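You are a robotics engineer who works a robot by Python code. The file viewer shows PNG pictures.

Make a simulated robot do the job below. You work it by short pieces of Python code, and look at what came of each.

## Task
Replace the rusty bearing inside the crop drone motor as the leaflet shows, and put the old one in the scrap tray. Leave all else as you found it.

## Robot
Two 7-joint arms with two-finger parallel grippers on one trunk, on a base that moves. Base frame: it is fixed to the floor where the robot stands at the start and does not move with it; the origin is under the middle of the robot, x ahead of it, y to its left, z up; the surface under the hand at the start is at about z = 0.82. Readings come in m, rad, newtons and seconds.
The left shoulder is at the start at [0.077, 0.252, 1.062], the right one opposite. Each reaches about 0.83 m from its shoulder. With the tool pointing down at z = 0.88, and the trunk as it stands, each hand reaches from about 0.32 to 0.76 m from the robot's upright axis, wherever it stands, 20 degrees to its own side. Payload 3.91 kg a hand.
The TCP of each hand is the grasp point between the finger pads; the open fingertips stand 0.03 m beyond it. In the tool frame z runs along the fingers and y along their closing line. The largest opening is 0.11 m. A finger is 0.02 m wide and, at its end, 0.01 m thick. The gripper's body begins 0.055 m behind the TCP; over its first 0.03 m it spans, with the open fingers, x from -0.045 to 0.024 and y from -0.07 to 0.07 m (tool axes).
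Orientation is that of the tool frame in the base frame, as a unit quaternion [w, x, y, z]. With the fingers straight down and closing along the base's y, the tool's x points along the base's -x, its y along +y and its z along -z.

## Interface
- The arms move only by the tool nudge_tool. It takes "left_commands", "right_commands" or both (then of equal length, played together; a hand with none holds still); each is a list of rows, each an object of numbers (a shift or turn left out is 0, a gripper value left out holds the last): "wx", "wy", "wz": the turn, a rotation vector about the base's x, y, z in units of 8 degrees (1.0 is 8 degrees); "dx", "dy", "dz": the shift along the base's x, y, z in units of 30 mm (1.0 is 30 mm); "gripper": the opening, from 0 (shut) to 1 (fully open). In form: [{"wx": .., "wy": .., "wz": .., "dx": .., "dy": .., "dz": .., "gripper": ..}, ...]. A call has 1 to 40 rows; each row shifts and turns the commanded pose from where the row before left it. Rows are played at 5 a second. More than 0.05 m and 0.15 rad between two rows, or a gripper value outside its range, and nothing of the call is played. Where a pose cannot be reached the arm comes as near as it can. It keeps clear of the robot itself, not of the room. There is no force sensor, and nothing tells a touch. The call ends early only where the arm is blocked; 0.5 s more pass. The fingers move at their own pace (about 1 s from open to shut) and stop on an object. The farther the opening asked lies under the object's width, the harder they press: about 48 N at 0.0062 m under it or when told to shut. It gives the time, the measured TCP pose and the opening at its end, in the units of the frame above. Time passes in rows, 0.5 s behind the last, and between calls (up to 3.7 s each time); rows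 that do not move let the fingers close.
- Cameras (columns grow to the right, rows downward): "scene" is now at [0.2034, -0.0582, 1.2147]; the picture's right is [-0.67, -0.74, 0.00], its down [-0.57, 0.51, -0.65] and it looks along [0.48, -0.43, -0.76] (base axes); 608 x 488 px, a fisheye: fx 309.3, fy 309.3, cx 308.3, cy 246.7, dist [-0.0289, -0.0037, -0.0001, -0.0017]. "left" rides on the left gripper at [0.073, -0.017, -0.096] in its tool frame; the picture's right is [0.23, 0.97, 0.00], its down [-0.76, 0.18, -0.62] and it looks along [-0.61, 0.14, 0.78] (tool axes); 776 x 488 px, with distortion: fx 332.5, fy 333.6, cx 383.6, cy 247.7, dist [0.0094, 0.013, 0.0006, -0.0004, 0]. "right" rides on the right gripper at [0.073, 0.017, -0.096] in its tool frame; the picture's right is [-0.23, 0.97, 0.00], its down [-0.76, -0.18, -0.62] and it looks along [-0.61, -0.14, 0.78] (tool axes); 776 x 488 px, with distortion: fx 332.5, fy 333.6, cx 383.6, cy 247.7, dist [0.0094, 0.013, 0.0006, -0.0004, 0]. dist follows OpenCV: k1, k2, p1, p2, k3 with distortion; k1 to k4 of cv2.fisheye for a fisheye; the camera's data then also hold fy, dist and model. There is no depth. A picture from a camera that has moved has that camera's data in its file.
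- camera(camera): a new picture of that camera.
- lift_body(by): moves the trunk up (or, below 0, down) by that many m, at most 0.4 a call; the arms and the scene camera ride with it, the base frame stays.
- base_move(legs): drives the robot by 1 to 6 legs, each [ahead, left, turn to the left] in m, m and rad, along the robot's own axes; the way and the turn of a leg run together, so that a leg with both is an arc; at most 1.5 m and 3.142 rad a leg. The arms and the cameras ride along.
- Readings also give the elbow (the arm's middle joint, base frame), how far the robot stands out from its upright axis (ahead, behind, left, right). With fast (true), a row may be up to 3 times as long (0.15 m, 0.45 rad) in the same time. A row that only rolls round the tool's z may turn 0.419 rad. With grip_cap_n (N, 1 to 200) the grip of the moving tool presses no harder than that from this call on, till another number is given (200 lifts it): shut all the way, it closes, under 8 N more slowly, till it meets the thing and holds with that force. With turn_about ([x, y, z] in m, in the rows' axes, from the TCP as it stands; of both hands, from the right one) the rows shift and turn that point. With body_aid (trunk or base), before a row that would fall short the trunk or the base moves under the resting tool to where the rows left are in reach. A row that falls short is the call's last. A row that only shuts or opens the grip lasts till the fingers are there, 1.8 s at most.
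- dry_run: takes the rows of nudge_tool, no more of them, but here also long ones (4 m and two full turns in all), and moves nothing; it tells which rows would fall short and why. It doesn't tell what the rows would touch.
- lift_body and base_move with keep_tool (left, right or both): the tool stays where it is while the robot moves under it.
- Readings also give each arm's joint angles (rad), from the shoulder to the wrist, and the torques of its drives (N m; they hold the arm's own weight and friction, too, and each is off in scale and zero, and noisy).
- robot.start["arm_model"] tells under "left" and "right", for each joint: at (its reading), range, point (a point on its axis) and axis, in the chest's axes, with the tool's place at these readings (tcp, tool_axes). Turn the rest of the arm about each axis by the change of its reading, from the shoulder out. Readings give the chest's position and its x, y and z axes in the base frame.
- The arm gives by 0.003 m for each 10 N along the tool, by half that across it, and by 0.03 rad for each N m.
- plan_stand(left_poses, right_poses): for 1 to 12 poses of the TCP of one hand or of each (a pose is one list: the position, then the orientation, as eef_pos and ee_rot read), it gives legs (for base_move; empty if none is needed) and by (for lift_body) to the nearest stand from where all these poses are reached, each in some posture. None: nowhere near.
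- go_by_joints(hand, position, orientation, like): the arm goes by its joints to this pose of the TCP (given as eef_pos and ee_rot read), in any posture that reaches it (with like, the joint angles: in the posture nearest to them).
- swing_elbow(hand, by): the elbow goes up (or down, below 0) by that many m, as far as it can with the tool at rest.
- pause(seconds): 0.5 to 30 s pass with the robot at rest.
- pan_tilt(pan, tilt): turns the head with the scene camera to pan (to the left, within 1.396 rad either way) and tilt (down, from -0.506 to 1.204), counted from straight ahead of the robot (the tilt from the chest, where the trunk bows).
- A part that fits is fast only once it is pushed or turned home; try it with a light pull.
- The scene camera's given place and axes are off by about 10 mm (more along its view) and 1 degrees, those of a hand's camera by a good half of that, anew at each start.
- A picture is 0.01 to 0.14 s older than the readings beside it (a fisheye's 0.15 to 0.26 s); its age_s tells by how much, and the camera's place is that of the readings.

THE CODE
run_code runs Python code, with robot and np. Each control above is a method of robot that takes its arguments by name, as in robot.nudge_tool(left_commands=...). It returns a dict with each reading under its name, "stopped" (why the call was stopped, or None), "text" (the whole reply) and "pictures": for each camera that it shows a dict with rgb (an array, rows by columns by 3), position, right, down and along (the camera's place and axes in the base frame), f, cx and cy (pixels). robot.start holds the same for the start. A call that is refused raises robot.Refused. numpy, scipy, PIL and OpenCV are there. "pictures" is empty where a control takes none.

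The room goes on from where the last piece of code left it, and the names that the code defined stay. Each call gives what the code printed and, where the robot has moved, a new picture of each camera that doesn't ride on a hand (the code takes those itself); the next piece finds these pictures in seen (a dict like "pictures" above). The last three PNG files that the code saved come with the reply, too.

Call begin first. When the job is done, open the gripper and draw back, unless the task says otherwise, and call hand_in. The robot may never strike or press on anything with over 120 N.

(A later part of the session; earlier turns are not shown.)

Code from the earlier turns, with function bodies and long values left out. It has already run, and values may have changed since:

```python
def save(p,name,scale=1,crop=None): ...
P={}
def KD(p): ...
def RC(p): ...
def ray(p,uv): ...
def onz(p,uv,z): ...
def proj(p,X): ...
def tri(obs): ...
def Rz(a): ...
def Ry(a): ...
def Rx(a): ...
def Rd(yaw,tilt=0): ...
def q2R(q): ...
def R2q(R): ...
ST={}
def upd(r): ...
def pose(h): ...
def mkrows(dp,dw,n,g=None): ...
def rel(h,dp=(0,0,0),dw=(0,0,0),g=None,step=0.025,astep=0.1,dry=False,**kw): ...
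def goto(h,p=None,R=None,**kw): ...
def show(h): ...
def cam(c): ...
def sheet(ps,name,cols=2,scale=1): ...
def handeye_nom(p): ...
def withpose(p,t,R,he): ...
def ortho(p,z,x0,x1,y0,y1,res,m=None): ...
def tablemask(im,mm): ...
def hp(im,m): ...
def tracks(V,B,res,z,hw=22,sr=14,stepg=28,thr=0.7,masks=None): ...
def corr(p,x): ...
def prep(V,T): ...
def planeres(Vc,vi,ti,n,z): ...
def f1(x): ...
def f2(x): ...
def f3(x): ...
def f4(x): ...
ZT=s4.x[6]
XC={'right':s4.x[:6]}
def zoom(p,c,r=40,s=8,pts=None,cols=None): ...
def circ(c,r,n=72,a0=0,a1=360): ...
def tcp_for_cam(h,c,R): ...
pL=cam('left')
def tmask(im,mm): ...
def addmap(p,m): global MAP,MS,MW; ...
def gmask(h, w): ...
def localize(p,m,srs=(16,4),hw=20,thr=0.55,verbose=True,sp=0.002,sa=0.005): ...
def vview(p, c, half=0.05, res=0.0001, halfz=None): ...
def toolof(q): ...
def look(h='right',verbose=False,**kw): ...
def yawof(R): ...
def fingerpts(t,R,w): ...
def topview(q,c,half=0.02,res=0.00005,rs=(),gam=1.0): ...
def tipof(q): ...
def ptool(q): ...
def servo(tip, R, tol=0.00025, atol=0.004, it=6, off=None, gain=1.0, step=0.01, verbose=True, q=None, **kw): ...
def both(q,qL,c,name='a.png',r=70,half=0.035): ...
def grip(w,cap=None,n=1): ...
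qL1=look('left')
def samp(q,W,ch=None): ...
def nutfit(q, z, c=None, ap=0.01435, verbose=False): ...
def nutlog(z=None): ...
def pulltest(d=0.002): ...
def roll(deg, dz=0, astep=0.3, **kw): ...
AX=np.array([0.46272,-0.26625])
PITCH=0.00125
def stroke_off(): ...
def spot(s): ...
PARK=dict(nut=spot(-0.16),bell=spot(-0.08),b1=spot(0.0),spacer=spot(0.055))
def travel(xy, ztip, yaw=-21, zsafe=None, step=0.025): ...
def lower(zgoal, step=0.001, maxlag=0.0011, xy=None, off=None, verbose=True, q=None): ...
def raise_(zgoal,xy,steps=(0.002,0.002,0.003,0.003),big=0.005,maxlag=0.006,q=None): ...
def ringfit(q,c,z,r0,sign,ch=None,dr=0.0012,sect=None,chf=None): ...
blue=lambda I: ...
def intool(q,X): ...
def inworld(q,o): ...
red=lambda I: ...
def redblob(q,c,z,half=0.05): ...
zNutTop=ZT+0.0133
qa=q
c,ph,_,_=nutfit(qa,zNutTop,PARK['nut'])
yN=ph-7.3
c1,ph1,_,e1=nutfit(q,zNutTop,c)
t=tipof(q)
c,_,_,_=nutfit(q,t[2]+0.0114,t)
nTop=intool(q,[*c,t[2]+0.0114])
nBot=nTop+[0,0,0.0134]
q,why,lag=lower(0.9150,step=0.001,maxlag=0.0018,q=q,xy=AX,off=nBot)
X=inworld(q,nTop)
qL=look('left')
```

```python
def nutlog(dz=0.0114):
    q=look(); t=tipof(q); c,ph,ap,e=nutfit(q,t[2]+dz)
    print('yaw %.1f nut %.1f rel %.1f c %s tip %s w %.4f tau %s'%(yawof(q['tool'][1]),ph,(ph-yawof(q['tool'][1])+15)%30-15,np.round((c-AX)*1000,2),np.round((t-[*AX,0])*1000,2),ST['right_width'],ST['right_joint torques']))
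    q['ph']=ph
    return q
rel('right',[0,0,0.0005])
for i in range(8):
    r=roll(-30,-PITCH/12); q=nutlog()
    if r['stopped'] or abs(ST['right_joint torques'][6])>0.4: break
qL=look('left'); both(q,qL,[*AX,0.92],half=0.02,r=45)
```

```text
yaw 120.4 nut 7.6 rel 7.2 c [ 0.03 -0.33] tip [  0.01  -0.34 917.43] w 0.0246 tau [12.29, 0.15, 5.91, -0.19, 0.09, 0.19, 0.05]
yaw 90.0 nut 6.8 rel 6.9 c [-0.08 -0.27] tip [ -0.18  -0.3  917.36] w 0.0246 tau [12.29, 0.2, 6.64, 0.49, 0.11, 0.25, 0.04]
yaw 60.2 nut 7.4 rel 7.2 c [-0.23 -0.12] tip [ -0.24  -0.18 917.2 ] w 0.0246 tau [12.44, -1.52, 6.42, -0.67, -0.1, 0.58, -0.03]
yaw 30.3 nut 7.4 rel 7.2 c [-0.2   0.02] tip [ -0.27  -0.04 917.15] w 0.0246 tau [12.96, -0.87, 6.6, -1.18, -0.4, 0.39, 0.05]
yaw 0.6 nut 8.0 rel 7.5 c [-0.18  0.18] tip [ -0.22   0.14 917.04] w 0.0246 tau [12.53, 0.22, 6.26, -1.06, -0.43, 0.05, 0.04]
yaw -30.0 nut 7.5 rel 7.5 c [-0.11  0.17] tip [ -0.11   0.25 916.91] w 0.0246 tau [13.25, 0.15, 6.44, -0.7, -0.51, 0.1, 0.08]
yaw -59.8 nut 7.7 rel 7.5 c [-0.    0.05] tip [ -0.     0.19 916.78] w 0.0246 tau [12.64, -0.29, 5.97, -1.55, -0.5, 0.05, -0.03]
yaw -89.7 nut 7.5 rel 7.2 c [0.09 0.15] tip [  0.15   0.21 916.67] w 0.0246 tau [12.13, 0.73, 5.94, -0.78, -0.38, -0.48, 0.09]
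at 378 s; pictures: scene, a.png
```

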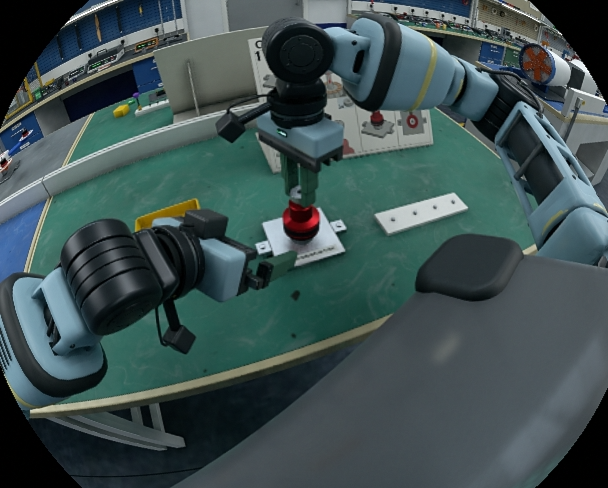

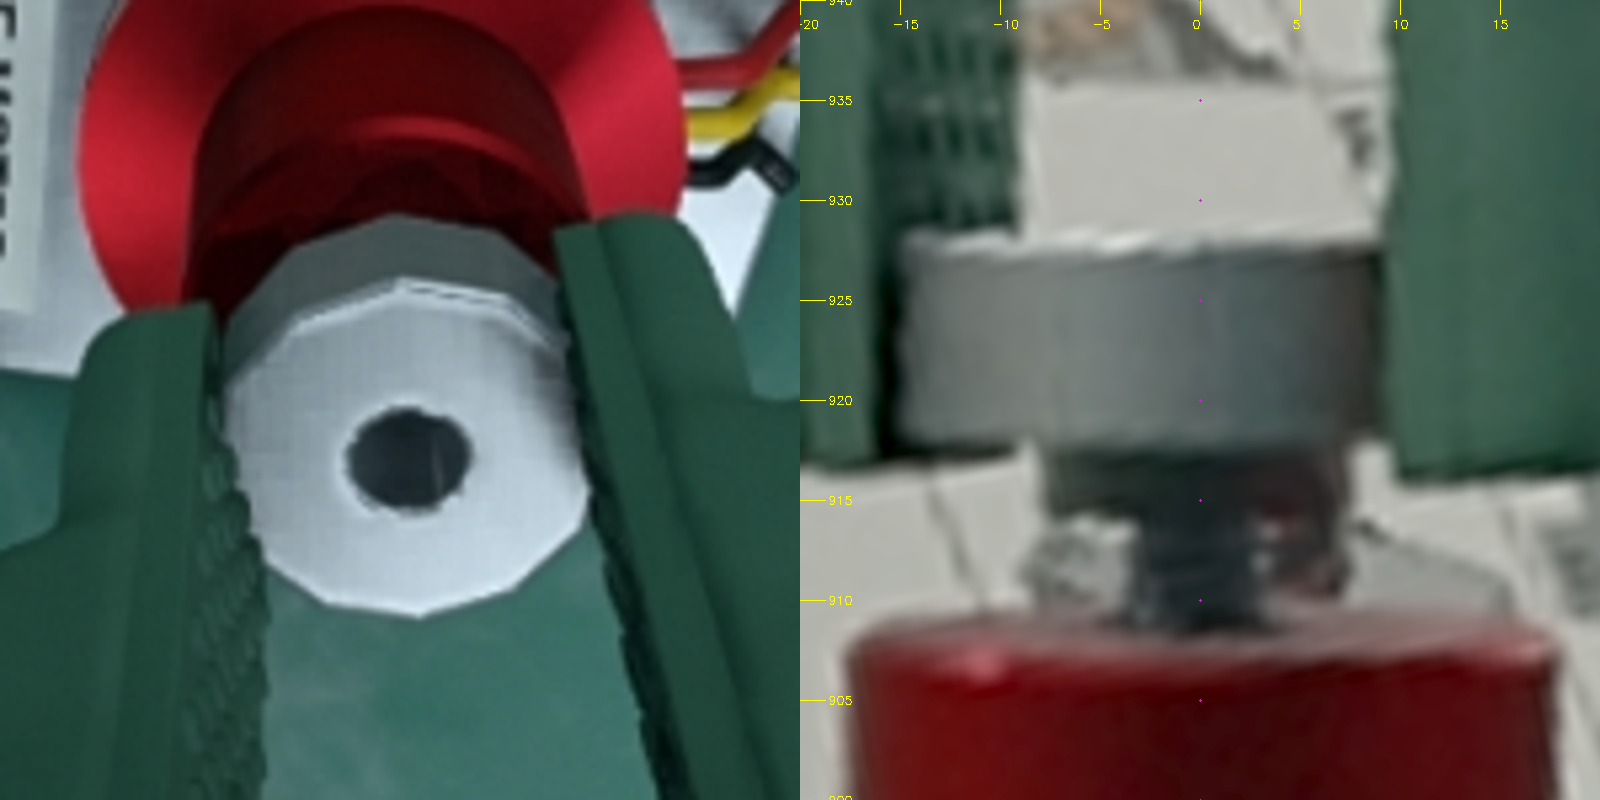

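```python
NUT={'on':240.0}
rel('right',[0,0,0.0015])
free=pulltest(0.002); print('free',free)
def stroke_on(cap=30,nsteps=6,deg=45):
    ztop=0.9288-NUT['on']/360*PITCH
    grip(0.042); q=look(); roll(187-yawof(q['tool'][1]))
    q=look(); c,ph,ap,e=nutfit(q,ztop)
    y=ph-7.3+30*np.round((185-(ph-7.3))/30)
    q=servo([*AX,ztop-0.0112],Rd(y),it=5,tol=0.0003,atol=0.006,verbose=False,q=q)
    grip(0.033); grip(0,cap=cap); q=nutlog(0.0112)
    for i in range(nsteps):
        r=roll(-deg,-PITCH*deg/360); NUT['on']+=deg; q=nutlog(0.0112)
        relang=(q['ph']-yawof(q['tool'][1])+15)%30-15
        if r['stopped'] or abs(ST['right_joint torques'][6])>0.25 or abs(relang-7.3)>3: return 'resists'
    return 'ok'
if not free:
    for k in range(3):
        res_=stroke_on(); print(res_,NUT)
        if res_!='ok': break
q=look(); qL=look('left'); both(q,qL,[*AX,0.92],half=0.02,r=45)
```

```text
pull: rose -0.01 mm
free False
yaw 180.0 nut 7.5 rel 7.6 c [0.17 0.02] tip [ -0.18  -0.1  916.99] w 0.0248 tau [13.81, 1.17, 6.85, 0.1, 0.05, 0.25, -0.09]
yaw 135.1 nut -7.4 rel 7.5 c [-0.06 -0.29] tip [ -0.3    0.07 916.81] w 0.0247 tau [13.8, -0.04, 7.0, 0.06, -0.05, 0.13, 0.03]
yaw 90.2 nut 6.4 rel 6.2 c [-0.09 -0.37] tip [ -0.19   0.17 916.66] w 0.0247 tau [13.04, -0.16, 7.06, -0.15, 0.04, 0.12, 0.09]
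yaw 45.3 nut -7.2 rel 7.4 c [-0.32 -0.05] tip [  0.04   0.3  916.52] w 0.0247 tau [13.2, 0.49, 6.65, -0.07, 0.1, 0.17, 0.0]
yaw -0.1 nut 7.2 rel 7.3 c [-0.18  0.19] tip [  0.35   0.19 916.42] w 0.0247 tau [15.9, -0.88, 8.62, 0.39, 0.48, -0.01, 0.0]
yaw -44.9 nut -7.6 rel 7.3 c [-0.09  0.18] tip [  0.32  -0.1  916.18] w 0.0247 tau [15.44, -1.49, 9.14, -0.25, 0.5, 0.84, 0.01]
yaw -90.2 nut 7.1 rel 7.4 c [0.12 0.25] tip [  0.17  -0.29 916.03] w 0.0247 tau [16.25, -0.23, 8.2, -0.79, -0.04, -0.06, -0.03]
ok {'on': 510.0}
yaw 179.8 nut 7.0 rel 7.3 c [ 0.57 -0.08] tip [  0.96  -0.13 916.72] w 0.0250 tau [13.43, 0.34, 7.11, -0.17, -0.02, 0.13, -0.02]
yaw 134.9 nut -7.9 rel 7.2 c [ 0.21 -0.49] tip [  0.57  -0.7  916.54] w 0.0249 tau [13.3, -0.86, 7.0, 0.68, 0.3, 0.71, 0.02]
yaw 89.7 nut 6.5 rel 6.9 c [-0.07 -0.72] tip [ -0.15  -0.94 916.3 ] w 0.0249 tau [13.7, -1.34, 7.56, -0.37, -0.15, 1.02, 0.01]
yaw 45.3 nut -7.5 rel 7.3 c [-0.65 -0.24] tip [ -0.77  -0.46 916.18] w 0.0249 tau [13.23, -0.2, 6.7, -1.39, -0.73, 1.1, -0.02]
yaw 0.0 nut 7.5 rel 7.5 c [-0.63  0.24] tip [ -0.85   0.17 916.  ] w 0.0249 tau [14.1, -1.3, 7.33, -1.54, -0.61, 0.95, 0.09]
yaw -44.9 nut -7.4 rel 7.5 c [-0.32  0.44] tip [ -0.46   0.65 915.82] w 0.0249 tau [13.52, -0.36, 7.17, -2.11, -0.89, 0.15, -0.04]
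yaw -90.2 nut 7.1 rel 7.3 c [0.21 0.53] tip [  0.18   0.72 915.66] w 0.0249 tau [13.8, -0.69, 6.64, -1.42, -0.29, -0.15, -0.05]
ok {'on': 780.0}
yaw -179.8 nut 7.7 rel 7.5 c [ 0.36 -0.02] tip [  0.01  -0.12 915.39] w 0.0248 tau [13.75, -0.22, 6.94, 1.09, 0.73, 0.41, 0.05]
yaw 135.6 nut -7.1 rel 7.4 c [ 0.09 -0.3 ] tip [ -0.1    0.02 915.18] w 0.0247 tau [12.69, -1.6, 7.03, -0.05, 0.41, 0.78, 0.05]
yaw 90.8 nut 7.2 rel 6.4 c [-0.14 -0.46] tip [ -0.21   0.03 915.07] w 0.0247 tau [13.45, -1.91, 7.09, -0.11, 0.45, 0.91, 0.07]
yaw 45.4 nut -7.0 rel 7.6 c [-0.47 -0.16] tip [ -0.1    0.18 914.91] w 0.0247 tau [13.57, -3.26, 7.4, -0.57, 0.3, 1.3, 0.04]
yaw 0.3 nut 7.8 rel 7.5 c [-0.33  0.21] tip [  0.17   0.22 914.76] w 0.0247 tau [15.03, -2.18, 7.55, -1.39, -0.01, 0.66, -0.01]
yaw -44.9 nut -7.7 rel 7.2 c [-0.19  0.3 ] tip [  0.2    0.03 914.59] w 0.0247 tau [15.2, -2.06, 7.41, -0.66, 0.1, 0.75, -0.01]
yaw -89.8 nut 7.8 rel 7.6 c [ 0.01 -0.01] tip [  0.11  -0.13 914.42] w 0.0247 tau [15.19, -2.26, 8.32, -1.18, 0.02, 0.88, -0.05]
ok {'on': 1050.0}
at 443 s; pictures: scene, a.png
```

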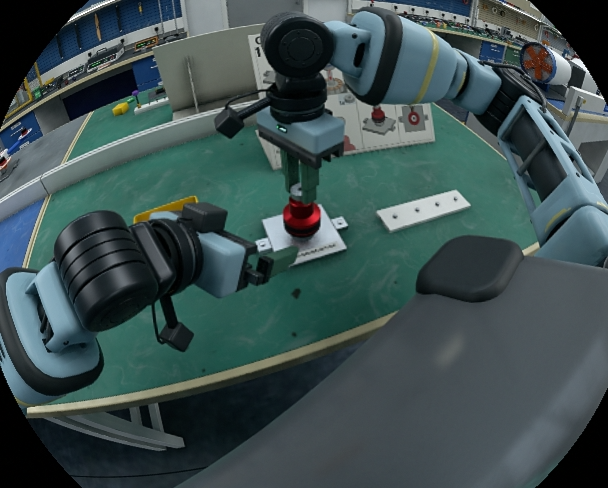

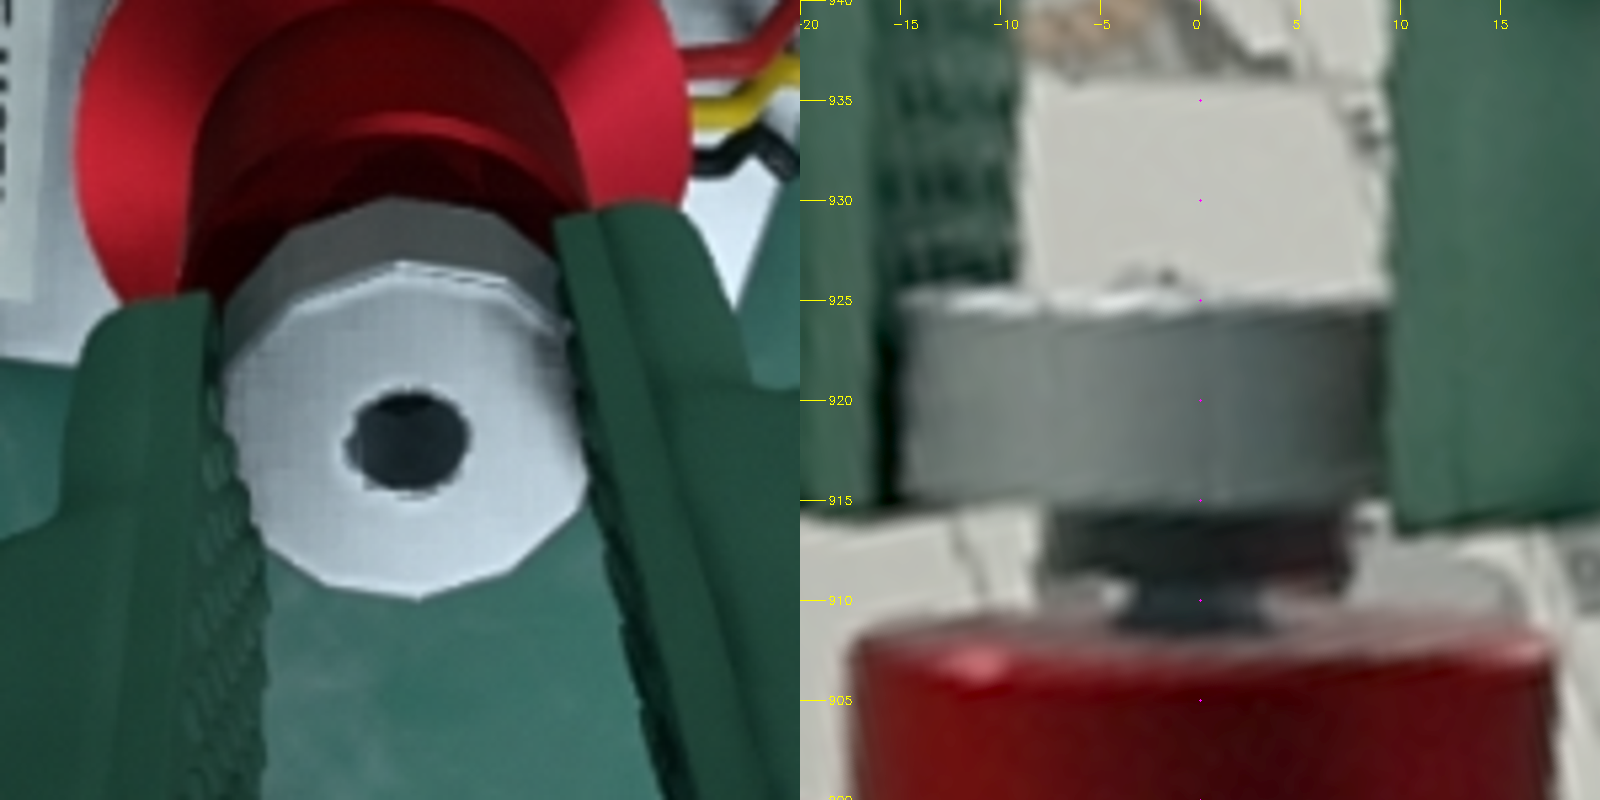

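```python
res_=stroke_on(); print(res_,NUT)
if res_=='ok':
    res_=stroke_on(cap=200,nsteps=26,deg=10); print(res_,NUT)
q=look(); qL=look('left'); both(q,qL,[*AX,0.92],half=0.02,r=45)
```

```text
yaw -179.8 nut 7.6 rel 7.4 c [-0.01  0.04] tip [  0.25  -0.06 913.88] w 0.0253 tau [13.94, -0.36, 6.42, -0.46, 0.02, 0.15, -0.05]
yaw 135.6 nut -6.9 rel 7.5 c [-0.2  -0.05] tip [  0.03  -0.18 913.7 ] w 0.0253 tau [13.32, 0.07, 6.8, -0.29, 0.14, 0.26, 0.05]
yaw 90.7 nut 7.5 rel 6.8 c [-0.09 -0.08] tip [ -0.2   -0.17 913.46] w 0.0253 tau [13.3, -0.63, 7.19, -0.71, 0.03, 0.83, 0.03]
yaw 45.7 nut -7.0 rel 7.3 c [-0.16  0.16] tip [ -0.23   0.05 913.37] w 0.0253 tau [13.51, -1.44, 7.25, -0.81, -0.15, 0.74, -0.02]
yaw 0.6 nut 8.2 rel 7.6 c [-0.03  0.15] tip [ -0.11   0.16 913.23] w 0.0253 tau [13.51, -1.35, 7.37, -0.66, -0.18, 0.78, 0.06]
yaw -44.3 nut -6.7 rel 7.6 c [ 0.07 -0.07] tip [  0.     0.14 913.04] w 0.0253 tau [14.71, 0.03, 8.13, -1.81, -0.55, -0.04, 0.05]
yaw -89.6 nut 7.6 rel 7.2 c [0.04 0.02] tip [  0.13   0.13 912.86] w 0.0253 tau [14.33, -0.3, 7.56, -1.66, -0.4, -0.13, -0.09]
ok {'on': 1320.0}
yaw -179.2 nut 8.0 rel 7.3 c [0.18 0.  ] tip [ -0.14  -0.08 913.22] w 0.0247 tau [13.89, -0.66, 6.65, 0.16, 0.21, 0.25, 0.01]
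yaw 170.9 nut -1.9 rel 7.2 c [ 0.12 -0.04] tip [ -0.17  -0.06 913.19] w 0.0247 tau [13.77, -0.5, 7.32, -0.15, -0.1, 0.84, -0.01]
yaw 160.8 nut -12.0 rel 7.2 c [ 0.11 -0.08] tip [ -0.15  -0.04 913.15] w 0.0247 tau [13.81, -0.47, 7.03, -0.43, -0.02, 0.73, 0.1]
yaw 151.3 nut 8.5 rel 7.3 c [ 0.03 -0.08] tip [ -0.2    0.04 913.04] w 0.0247 tau [12.88, -0.6, 6.31, -0.23, -0.06, 0.7, 0.04]
yaw 141.1 nut -1.4 rel 7.5 c [ 0.08 -0.17] tip [ -0.13   0.07 913.07] w 0.0247 tau [13.83, -0.38, 7.23, 0.08, -0.2, 1.04, 0.02]
yaw 131.2 nut -11.8 rel 6.9 c [-0.1 -0.2] tip [ -0.27   0.1  913.05] w 0.0247 tau [13.41, -0.89, 7.31, 0.25, 0.23, 1.05, 0.0]
yaw 120.9 nut 7.3 rel 6.4 c [-0.   -0.26] tip [ -0.24   0.1  912.98] w 0.0247 tau [13.71, -1.52, 7.01, 0.33, 0.33, 0.86, 0.04]
yaw 110.9 nut -2.8 rel 6.3 c [ 0.09 -0.14] tip [ -0.17   0.26 912.94] w 0.0247 tau [13.61, -0.93, 7.09, 0.05, 0.2, 0.77, 0.05]
yaw 101.1 nut -12.6 rel 6.3 c [ 0.   -0.26] tip [ -0.2    0.18 912.92] w 0.0247 tau [13.69, -1.46, 7.04, -0.11, 0.22, 0.51, 0.0]
yaw 90.8 nut 7.5 rel 6.6 c [-0.06 -0.37] tip [ -0.15   0.1  912.84] w 0.0247 tau [13.85, -1.97, 6.88, -0.1, 0.2, 0.62, 0.05]
yaw 81.1 nut -1.9 rel 7.0 c [-0.18 -0.22] tip [ -0.17   0.27 912.76] w 0.0247 tau [13.76, -0.74, 7.37, -0.94, -0.1, 0.76, 0.16]
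yaw 71.1 nut -11.6 rel 7.3 c [-0.27 -0.2 ] tip [ -0.1    0.27 912.75] w 0.0247 tau [13.59, -1.16, 6.9, -0.21, 0.22, 0.93, 0.21]
yaw 61.4 nut 9.0 rel 7.7 c [-0.27 -0.03] tip [  0.     0.4  912.73] w 0.0247 tau [13.68, -1.24, 7.14, -0.26, 0.41, 0.78, 0.29]
resists {'on': 1440.0}
at 484 s; pictures: scene, a.png
```

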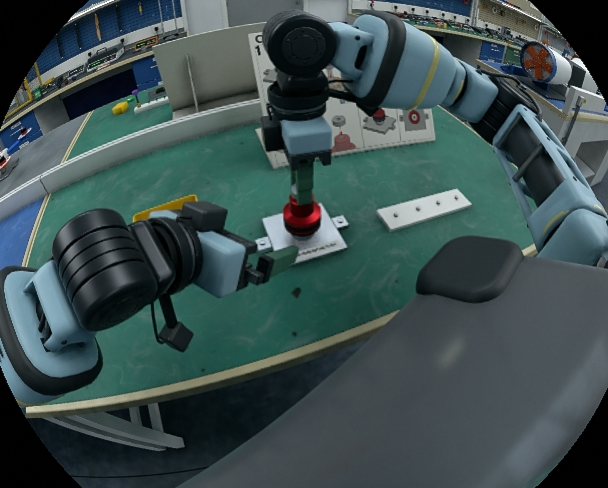

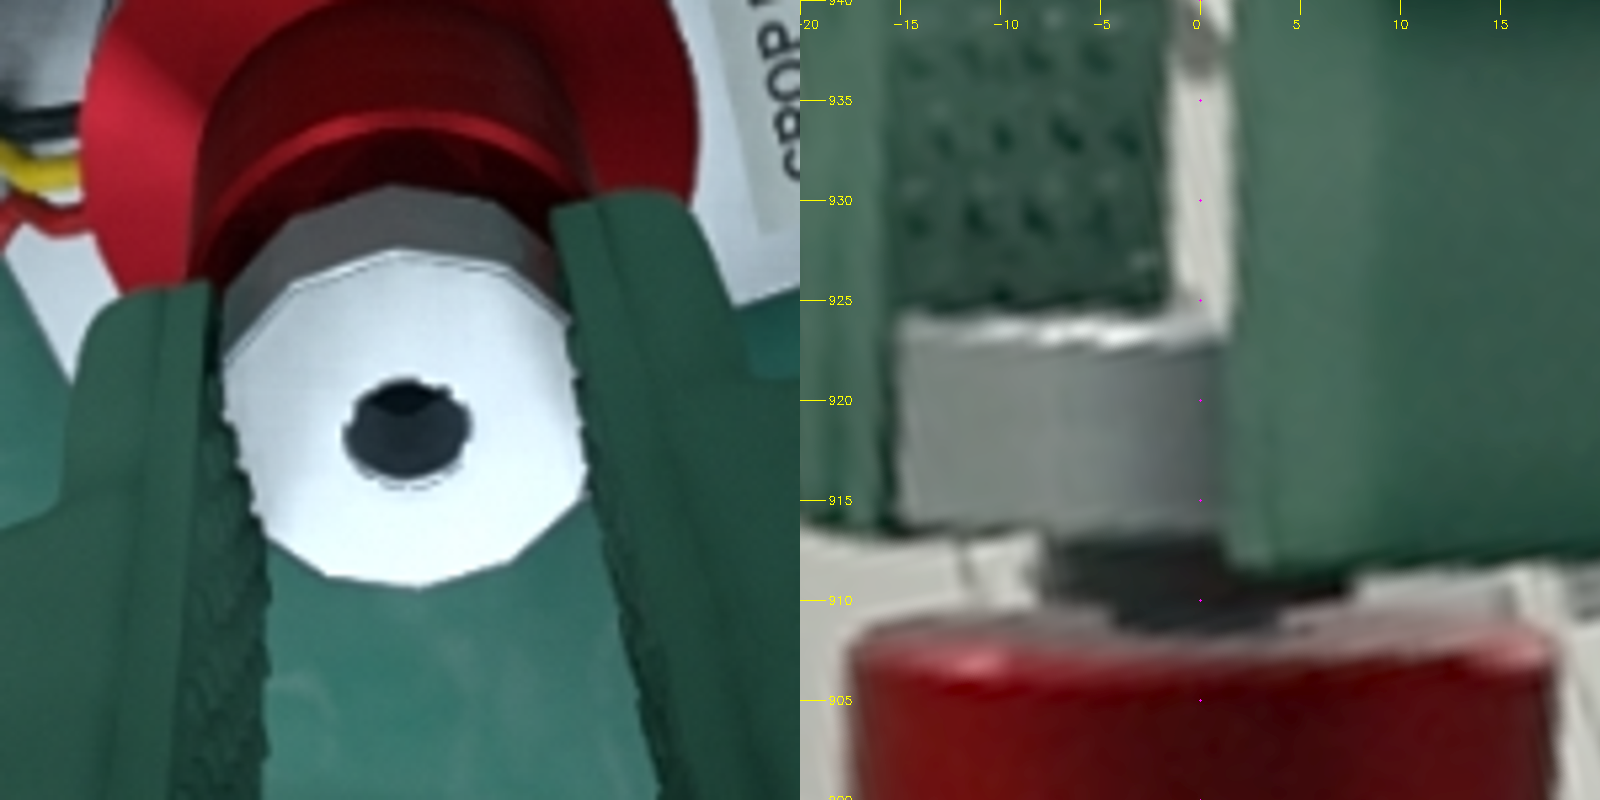

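```python
def tau7(n=4):
    v=[]
    for i in range(n): upd(robot.pause(seconds=0.5)); v.append(ST['right_joint torques'][6])
    return np.mean(v)
for i in range(5):
    r=roll(-4); NUT['on']+=4; q=nutlog(0.0108); tq=tau7(); print('   tau7',round(tq,3))
    relang=(q['ph']-yawof(q['tool'][1])+15)%30-15
    if r['stopped'] or tq>0.45 or abs(relang-7.3)>3 or q['ph']<-6: break
```

```text
yaw 58.1 nut 6.4 rel 8.3 c [-0.08  0.1 ] tip [  0.17   0.52 912.77] w 0.0248 tau [13.54, -0.98, 7.01, -1.43, 0.01, 0.56, 0.49]
   tau7 0.45
yaw 54.3 nut 6.5 rel 12.2 c [-0.08  0.2 ] tip [  0.55   1.15 912.81] w 0.0253 tau [13.02, 0.42, 7.28, -1.29, 0.11, 0.17, 0.64]
   tau7 0.58
at 489 s; pictures: scene
```

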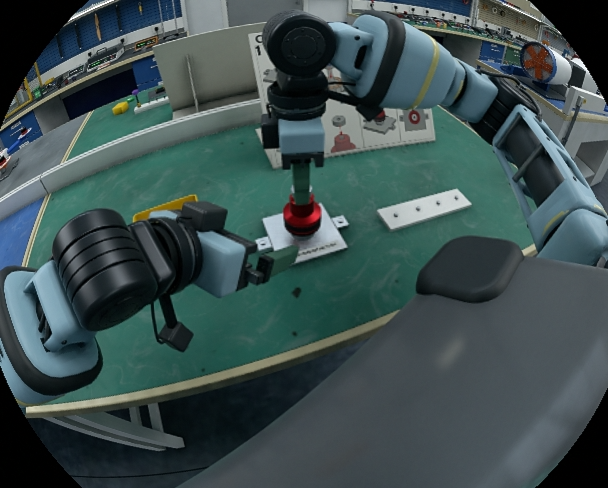

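```python
grip(0.050); q=look(); print(nutfit(q,0.9236)); 
rel('right',[0,0,0.05],step=0.012); roll(-75); q=look(); ptool(q); print(nutfit(q,0.9236))
qL=look('left')
qL00=localize(corr(pL,XC['left']),gmask('left',0.11),srs=(8,3))
sheet([vview(x,[*AX,0.89],0.04,0.04/400) for x in (qL00,qL)],'a.png')
sheet([vview(x,[*AX,0.915],0.02,0.02/400) for x in (qL1,qL)],'b.png'); save(q,'c.png',1.5)
```

```text
(array([ 0.4626, -0.2661]), np.float64(6.839960391825883), np.float64(0.01431488363671089), np.float64(0.05007267679177434))
t 493.0 tip [ 463.96 -265.2   964.81] lean [ 3.6 -2.8] yaw -22.48 n 234 | read [ 462.4 -265.4  989.5] w 0.0502 tau [13.66, -0.97, 6.6, -1.13, 0.04, 0.26, 0.02]
(array([ 0.4628, -0.2663]), np.float64(6.910160290002885), np.float64(0.01441448629439873), np.float64(0.054473054817571684))
localize: few matches 2
loc n 139 med px 0.08 d mm [ 0.48 -2.04 -0.3 ] rot mrad [-0.3 -1.2 -0.2] sd [0.05 0.04 0.02 0.17 0.16 0.12]
at 493 s; pictures: scene, a.png, b.png, c.png
```

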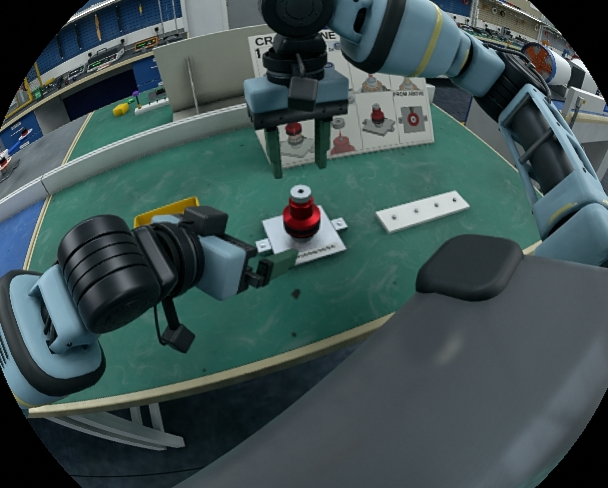

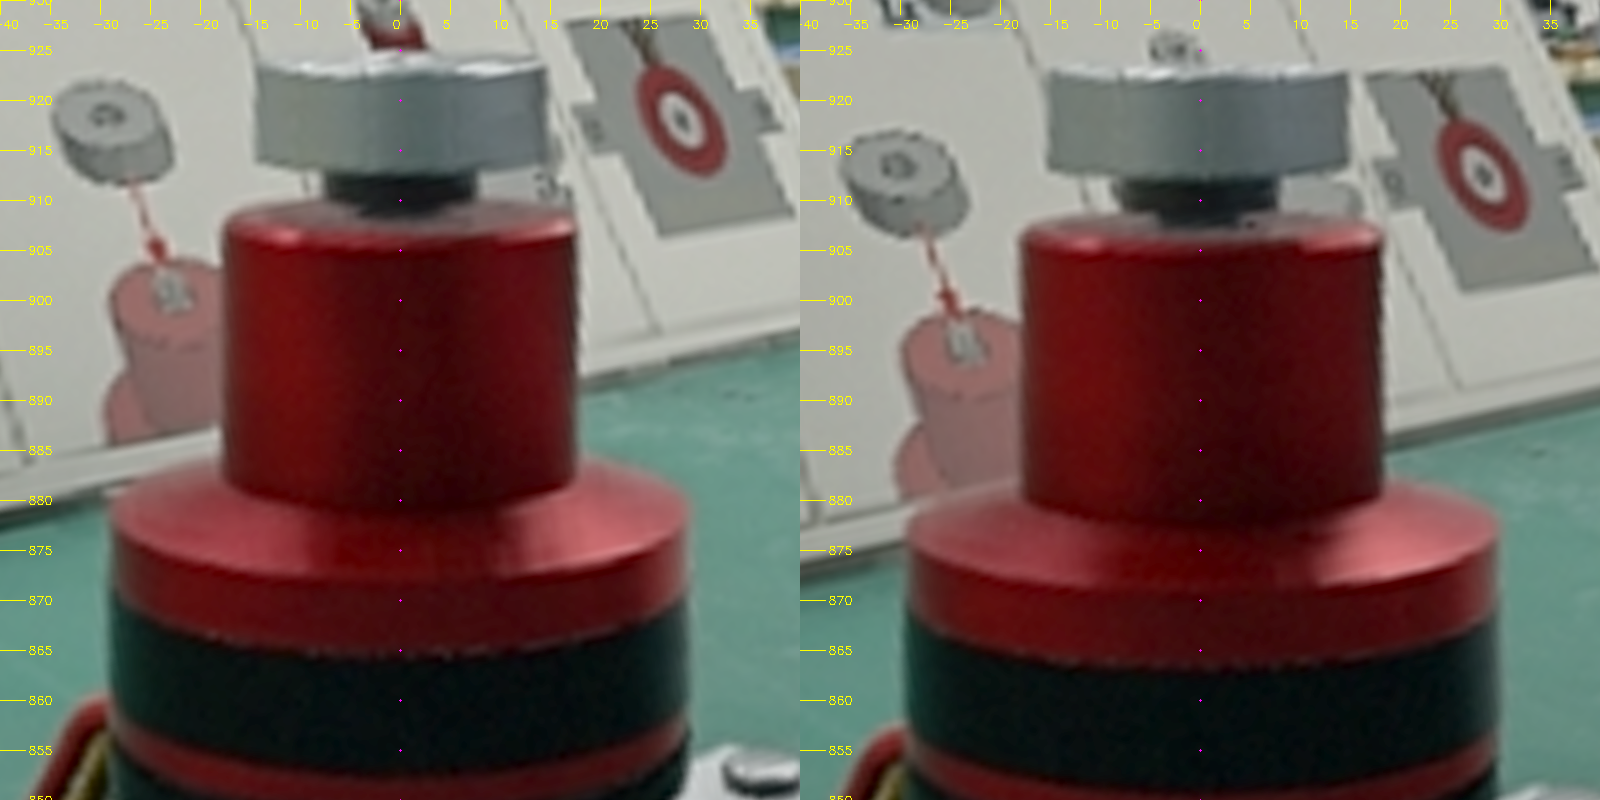

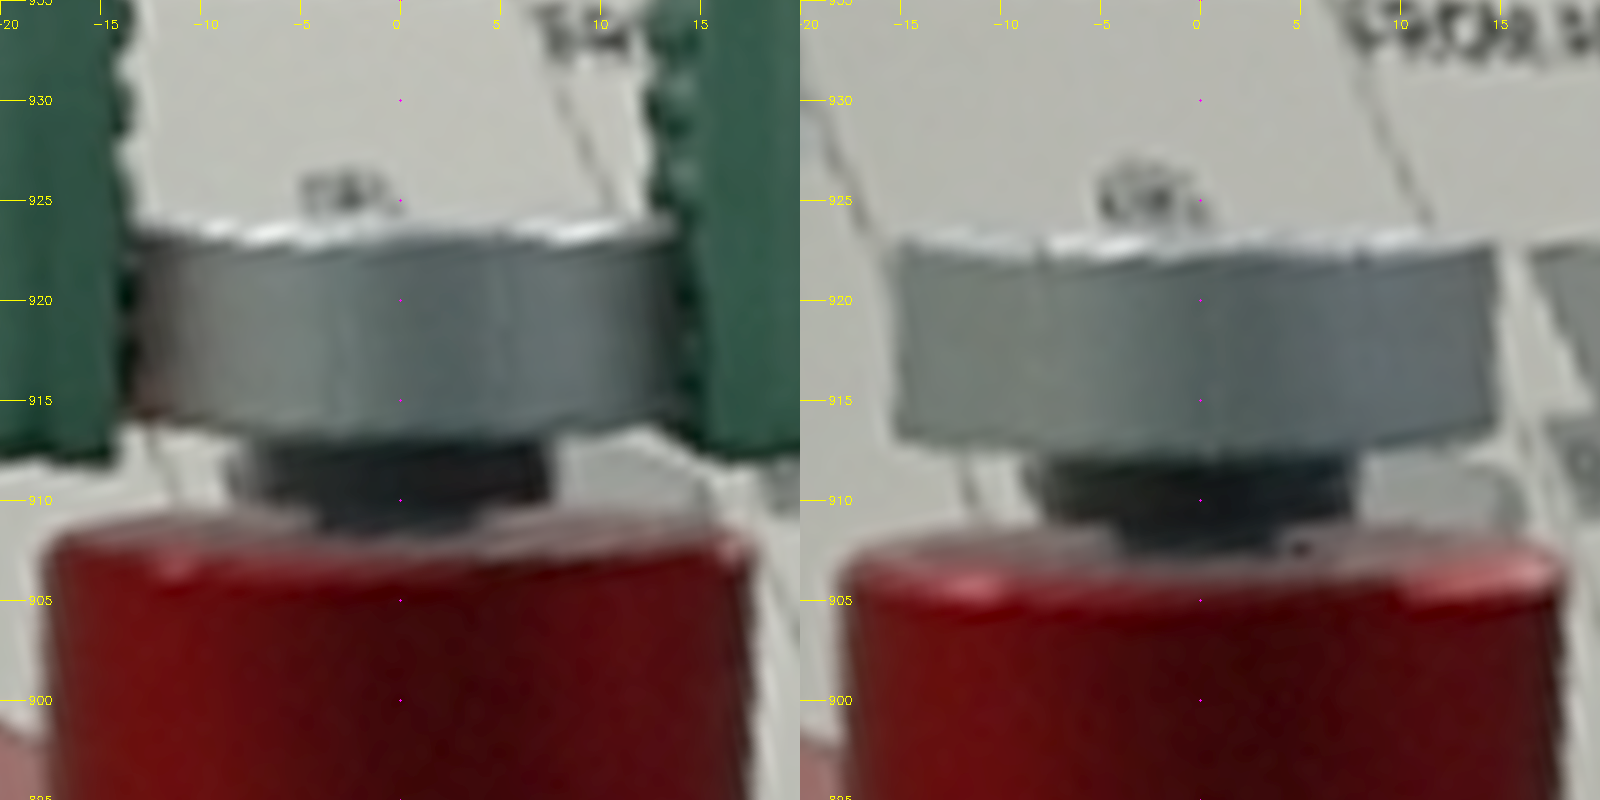

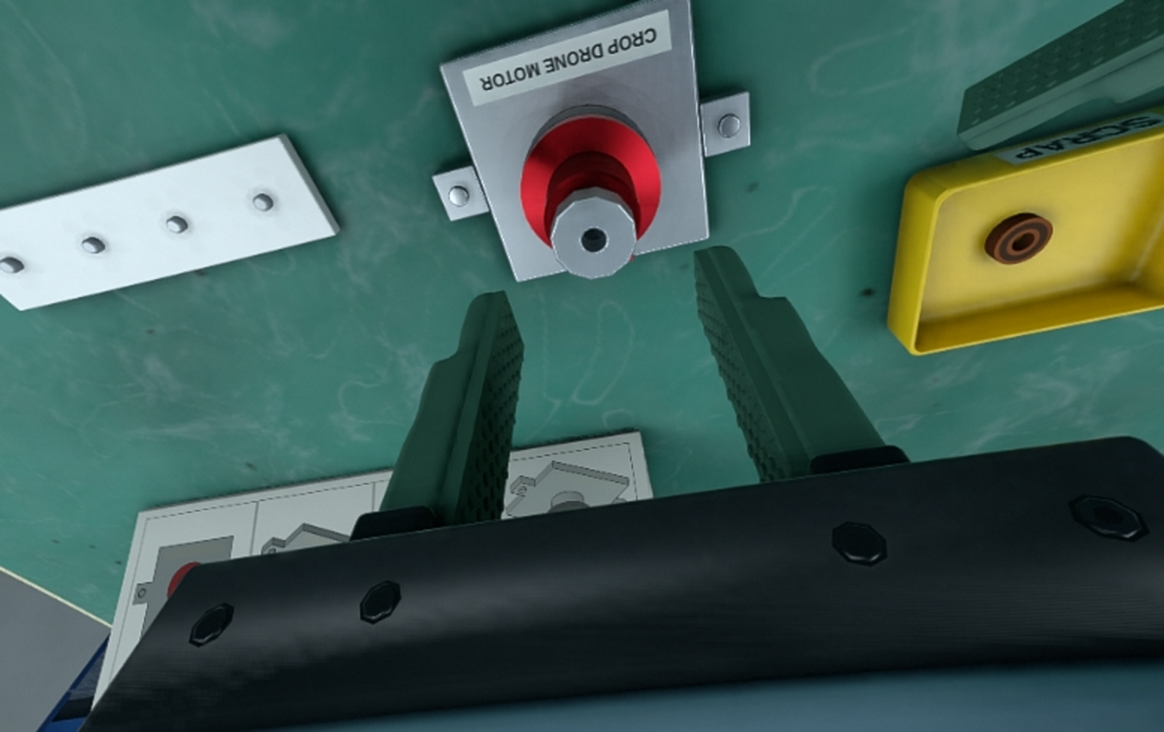

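```python
qL=localize(corr(cam('left'),XC['left']),gmask('left',0.11),srs=(24,8,3),sp=0.004,sa=0.008)
sheet([vview(x,[*AX,0.915],0.02,0.02/400) for x in (qL1,qL)],'a.png')
goto('right',[0.42,-0.44,1.05],Rd(-21),g=1.0); upd(robot.pause(seconds=0.6))
goto('left',pose('left')[0]+np.array([-0.02,0.08,0.06])); goto('left',[0.46,0.0,1.05],Rd(0)); upd(robot.pause(seconds=1.0))
show('right'); show('left')
qf=look(verbose=True); s_=cam('scene')
sheet([P['scene'],s_],'b.png',2,1.3); sheet([qf,cam('left')],'c.png')
print(nutfit(qf,0.9236))
```

```text
loc n 205 med px 0.08 d mm [ 1.62 -3.34  2.31] rot mrad [-1.6 -2.   1.1] sd [0.06 0.04 0.03 0.15 0.16 0.11]
right t 502.2 p [ 0.4213 -0.4387  1.0519] z [ 0.0004  0.002  -1.    ] yaw -20.98 w 0.1099 q [2.574, 1.326, -1.506, 1.855, 1.826, -2.004, 0.955] tau [9.69, -5.31, 6.58, -0.93, 0.12, 0.1, 0.0]
left t 502.2 p [ 0.4598 -0.0034  1.0518] z [ 0.002 -0.002 -1.   ] yaw 0.23 w 0.11 q [2.468, 0.202, -1.422, 1.58, 1.902, -1.772, 1.44] tau [16.87, 2.25, 6.71, -1.67, -0.09, -0.21, 0.07]
loc n 479 med px 0.05 d mm [-1.16  0.28 -0.59] rot mrad [ 1.3 -1.7  1.4] sd [0.04 0.1  0.04 0.29 0.08 0.05]
(array([ 0.4624, -0.266 ]), np.float64(6.963673636204323), np.float64(0.014480436205200661), np.float64(0.04165887649128924))
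at 502 s; pictures: scene, a.png, b.png, c.png
```

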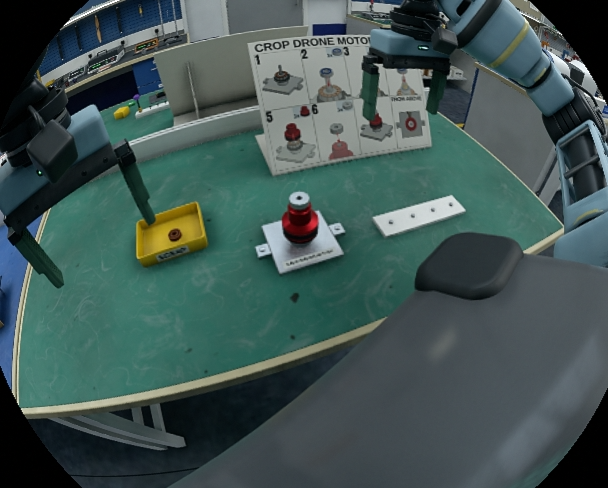

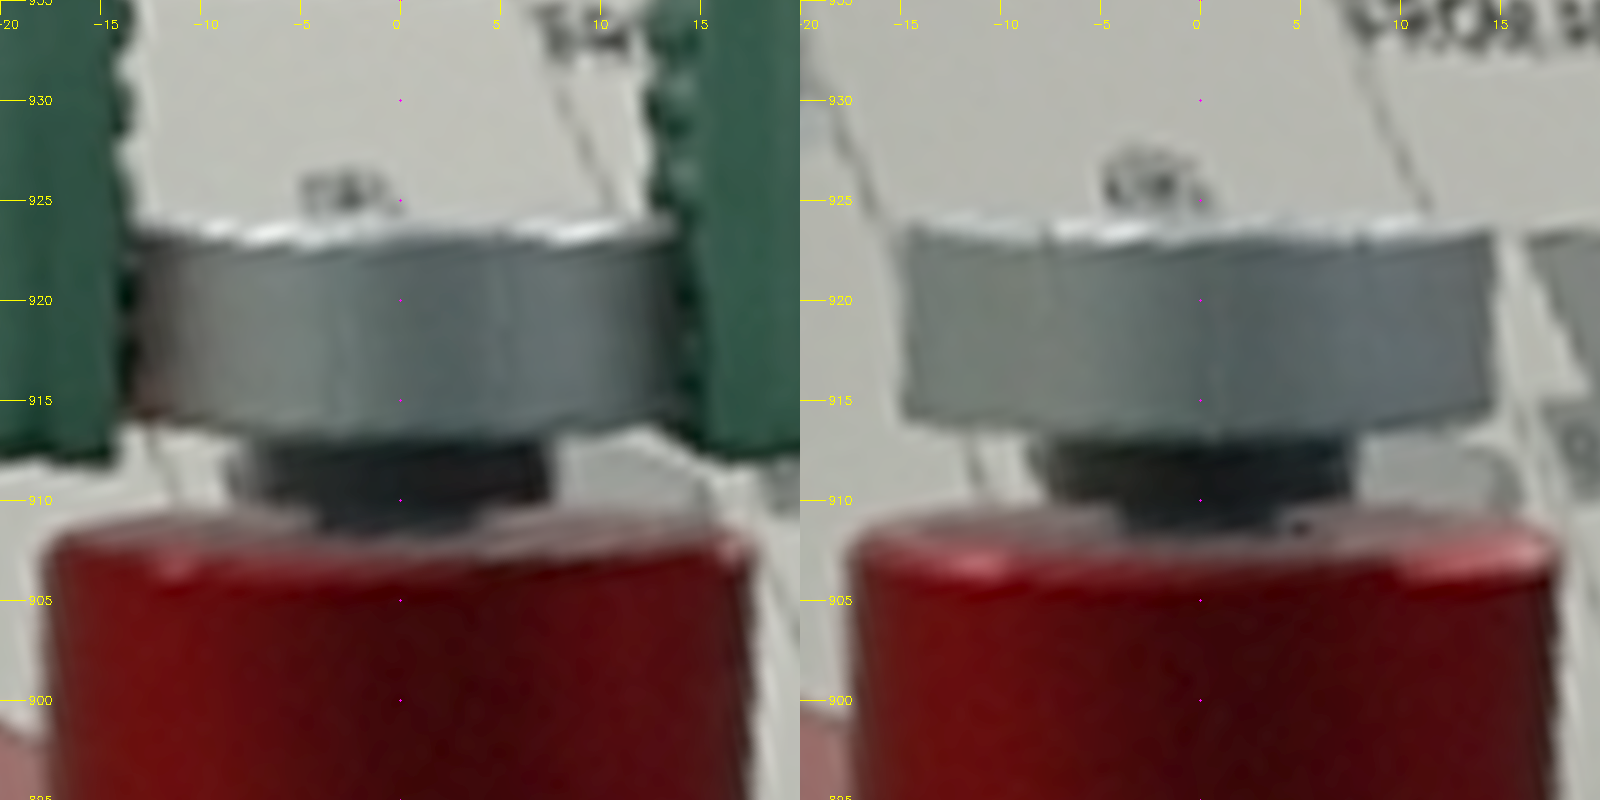

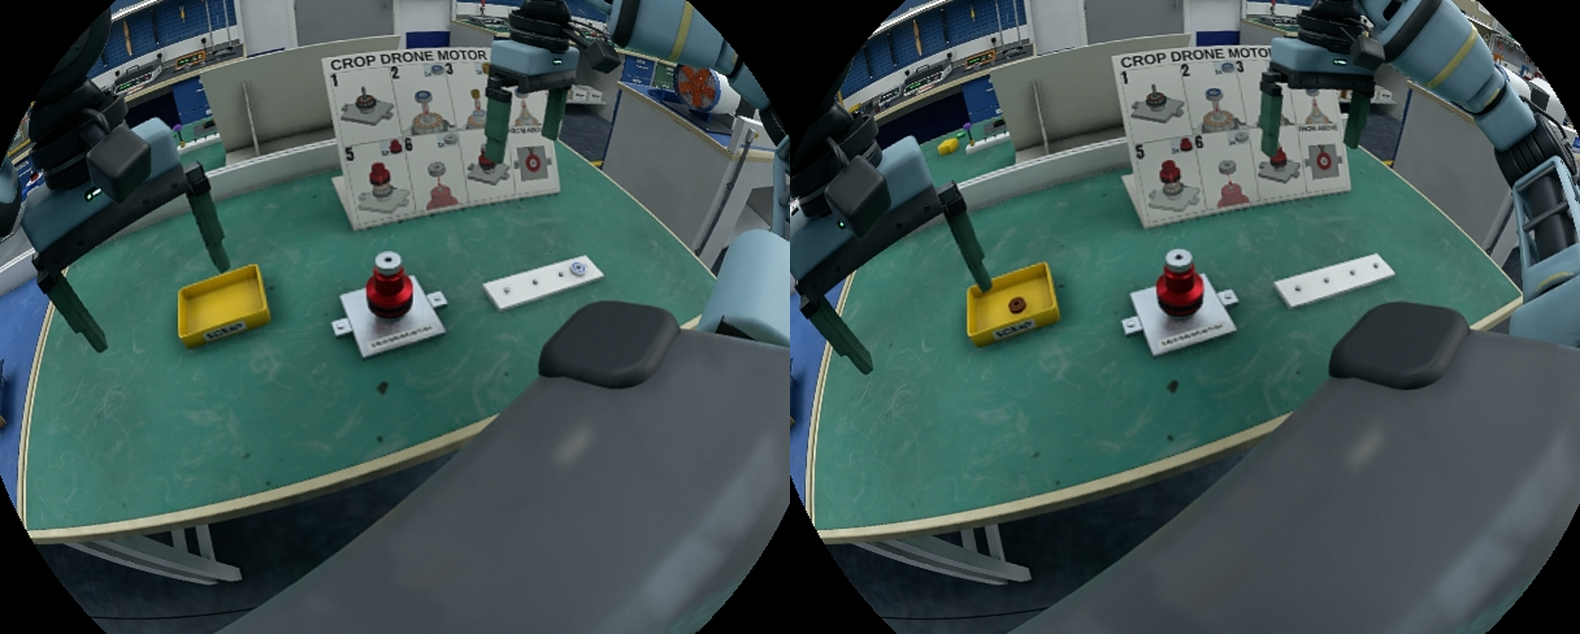

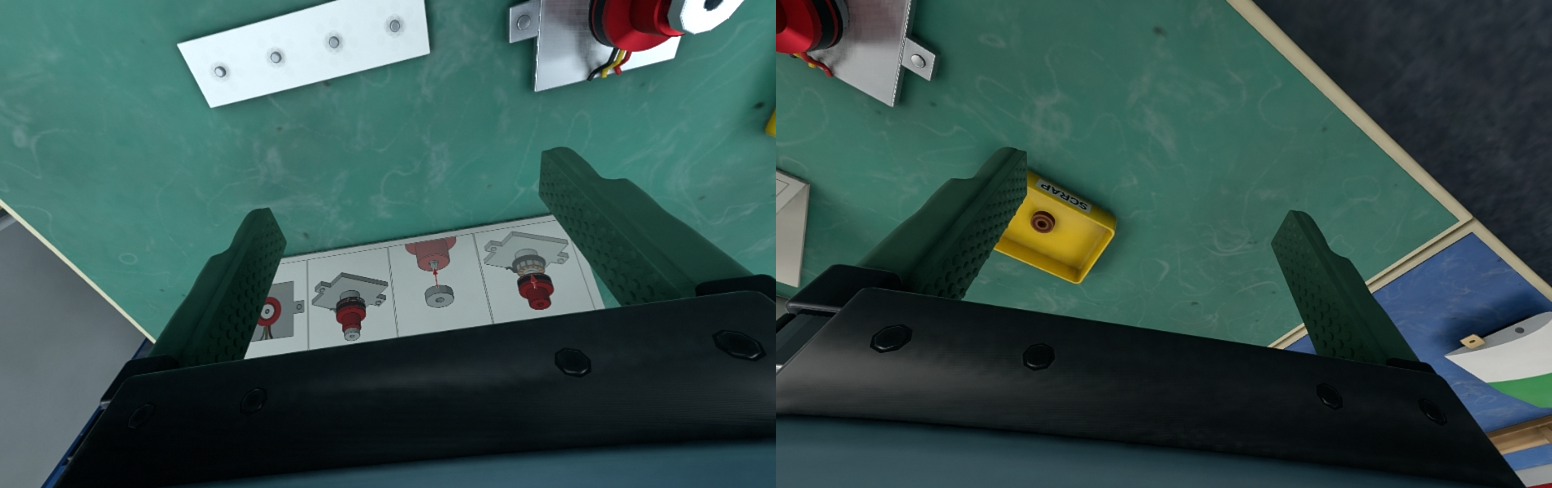

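Request:
hand_in()

```text
Handed in.
```

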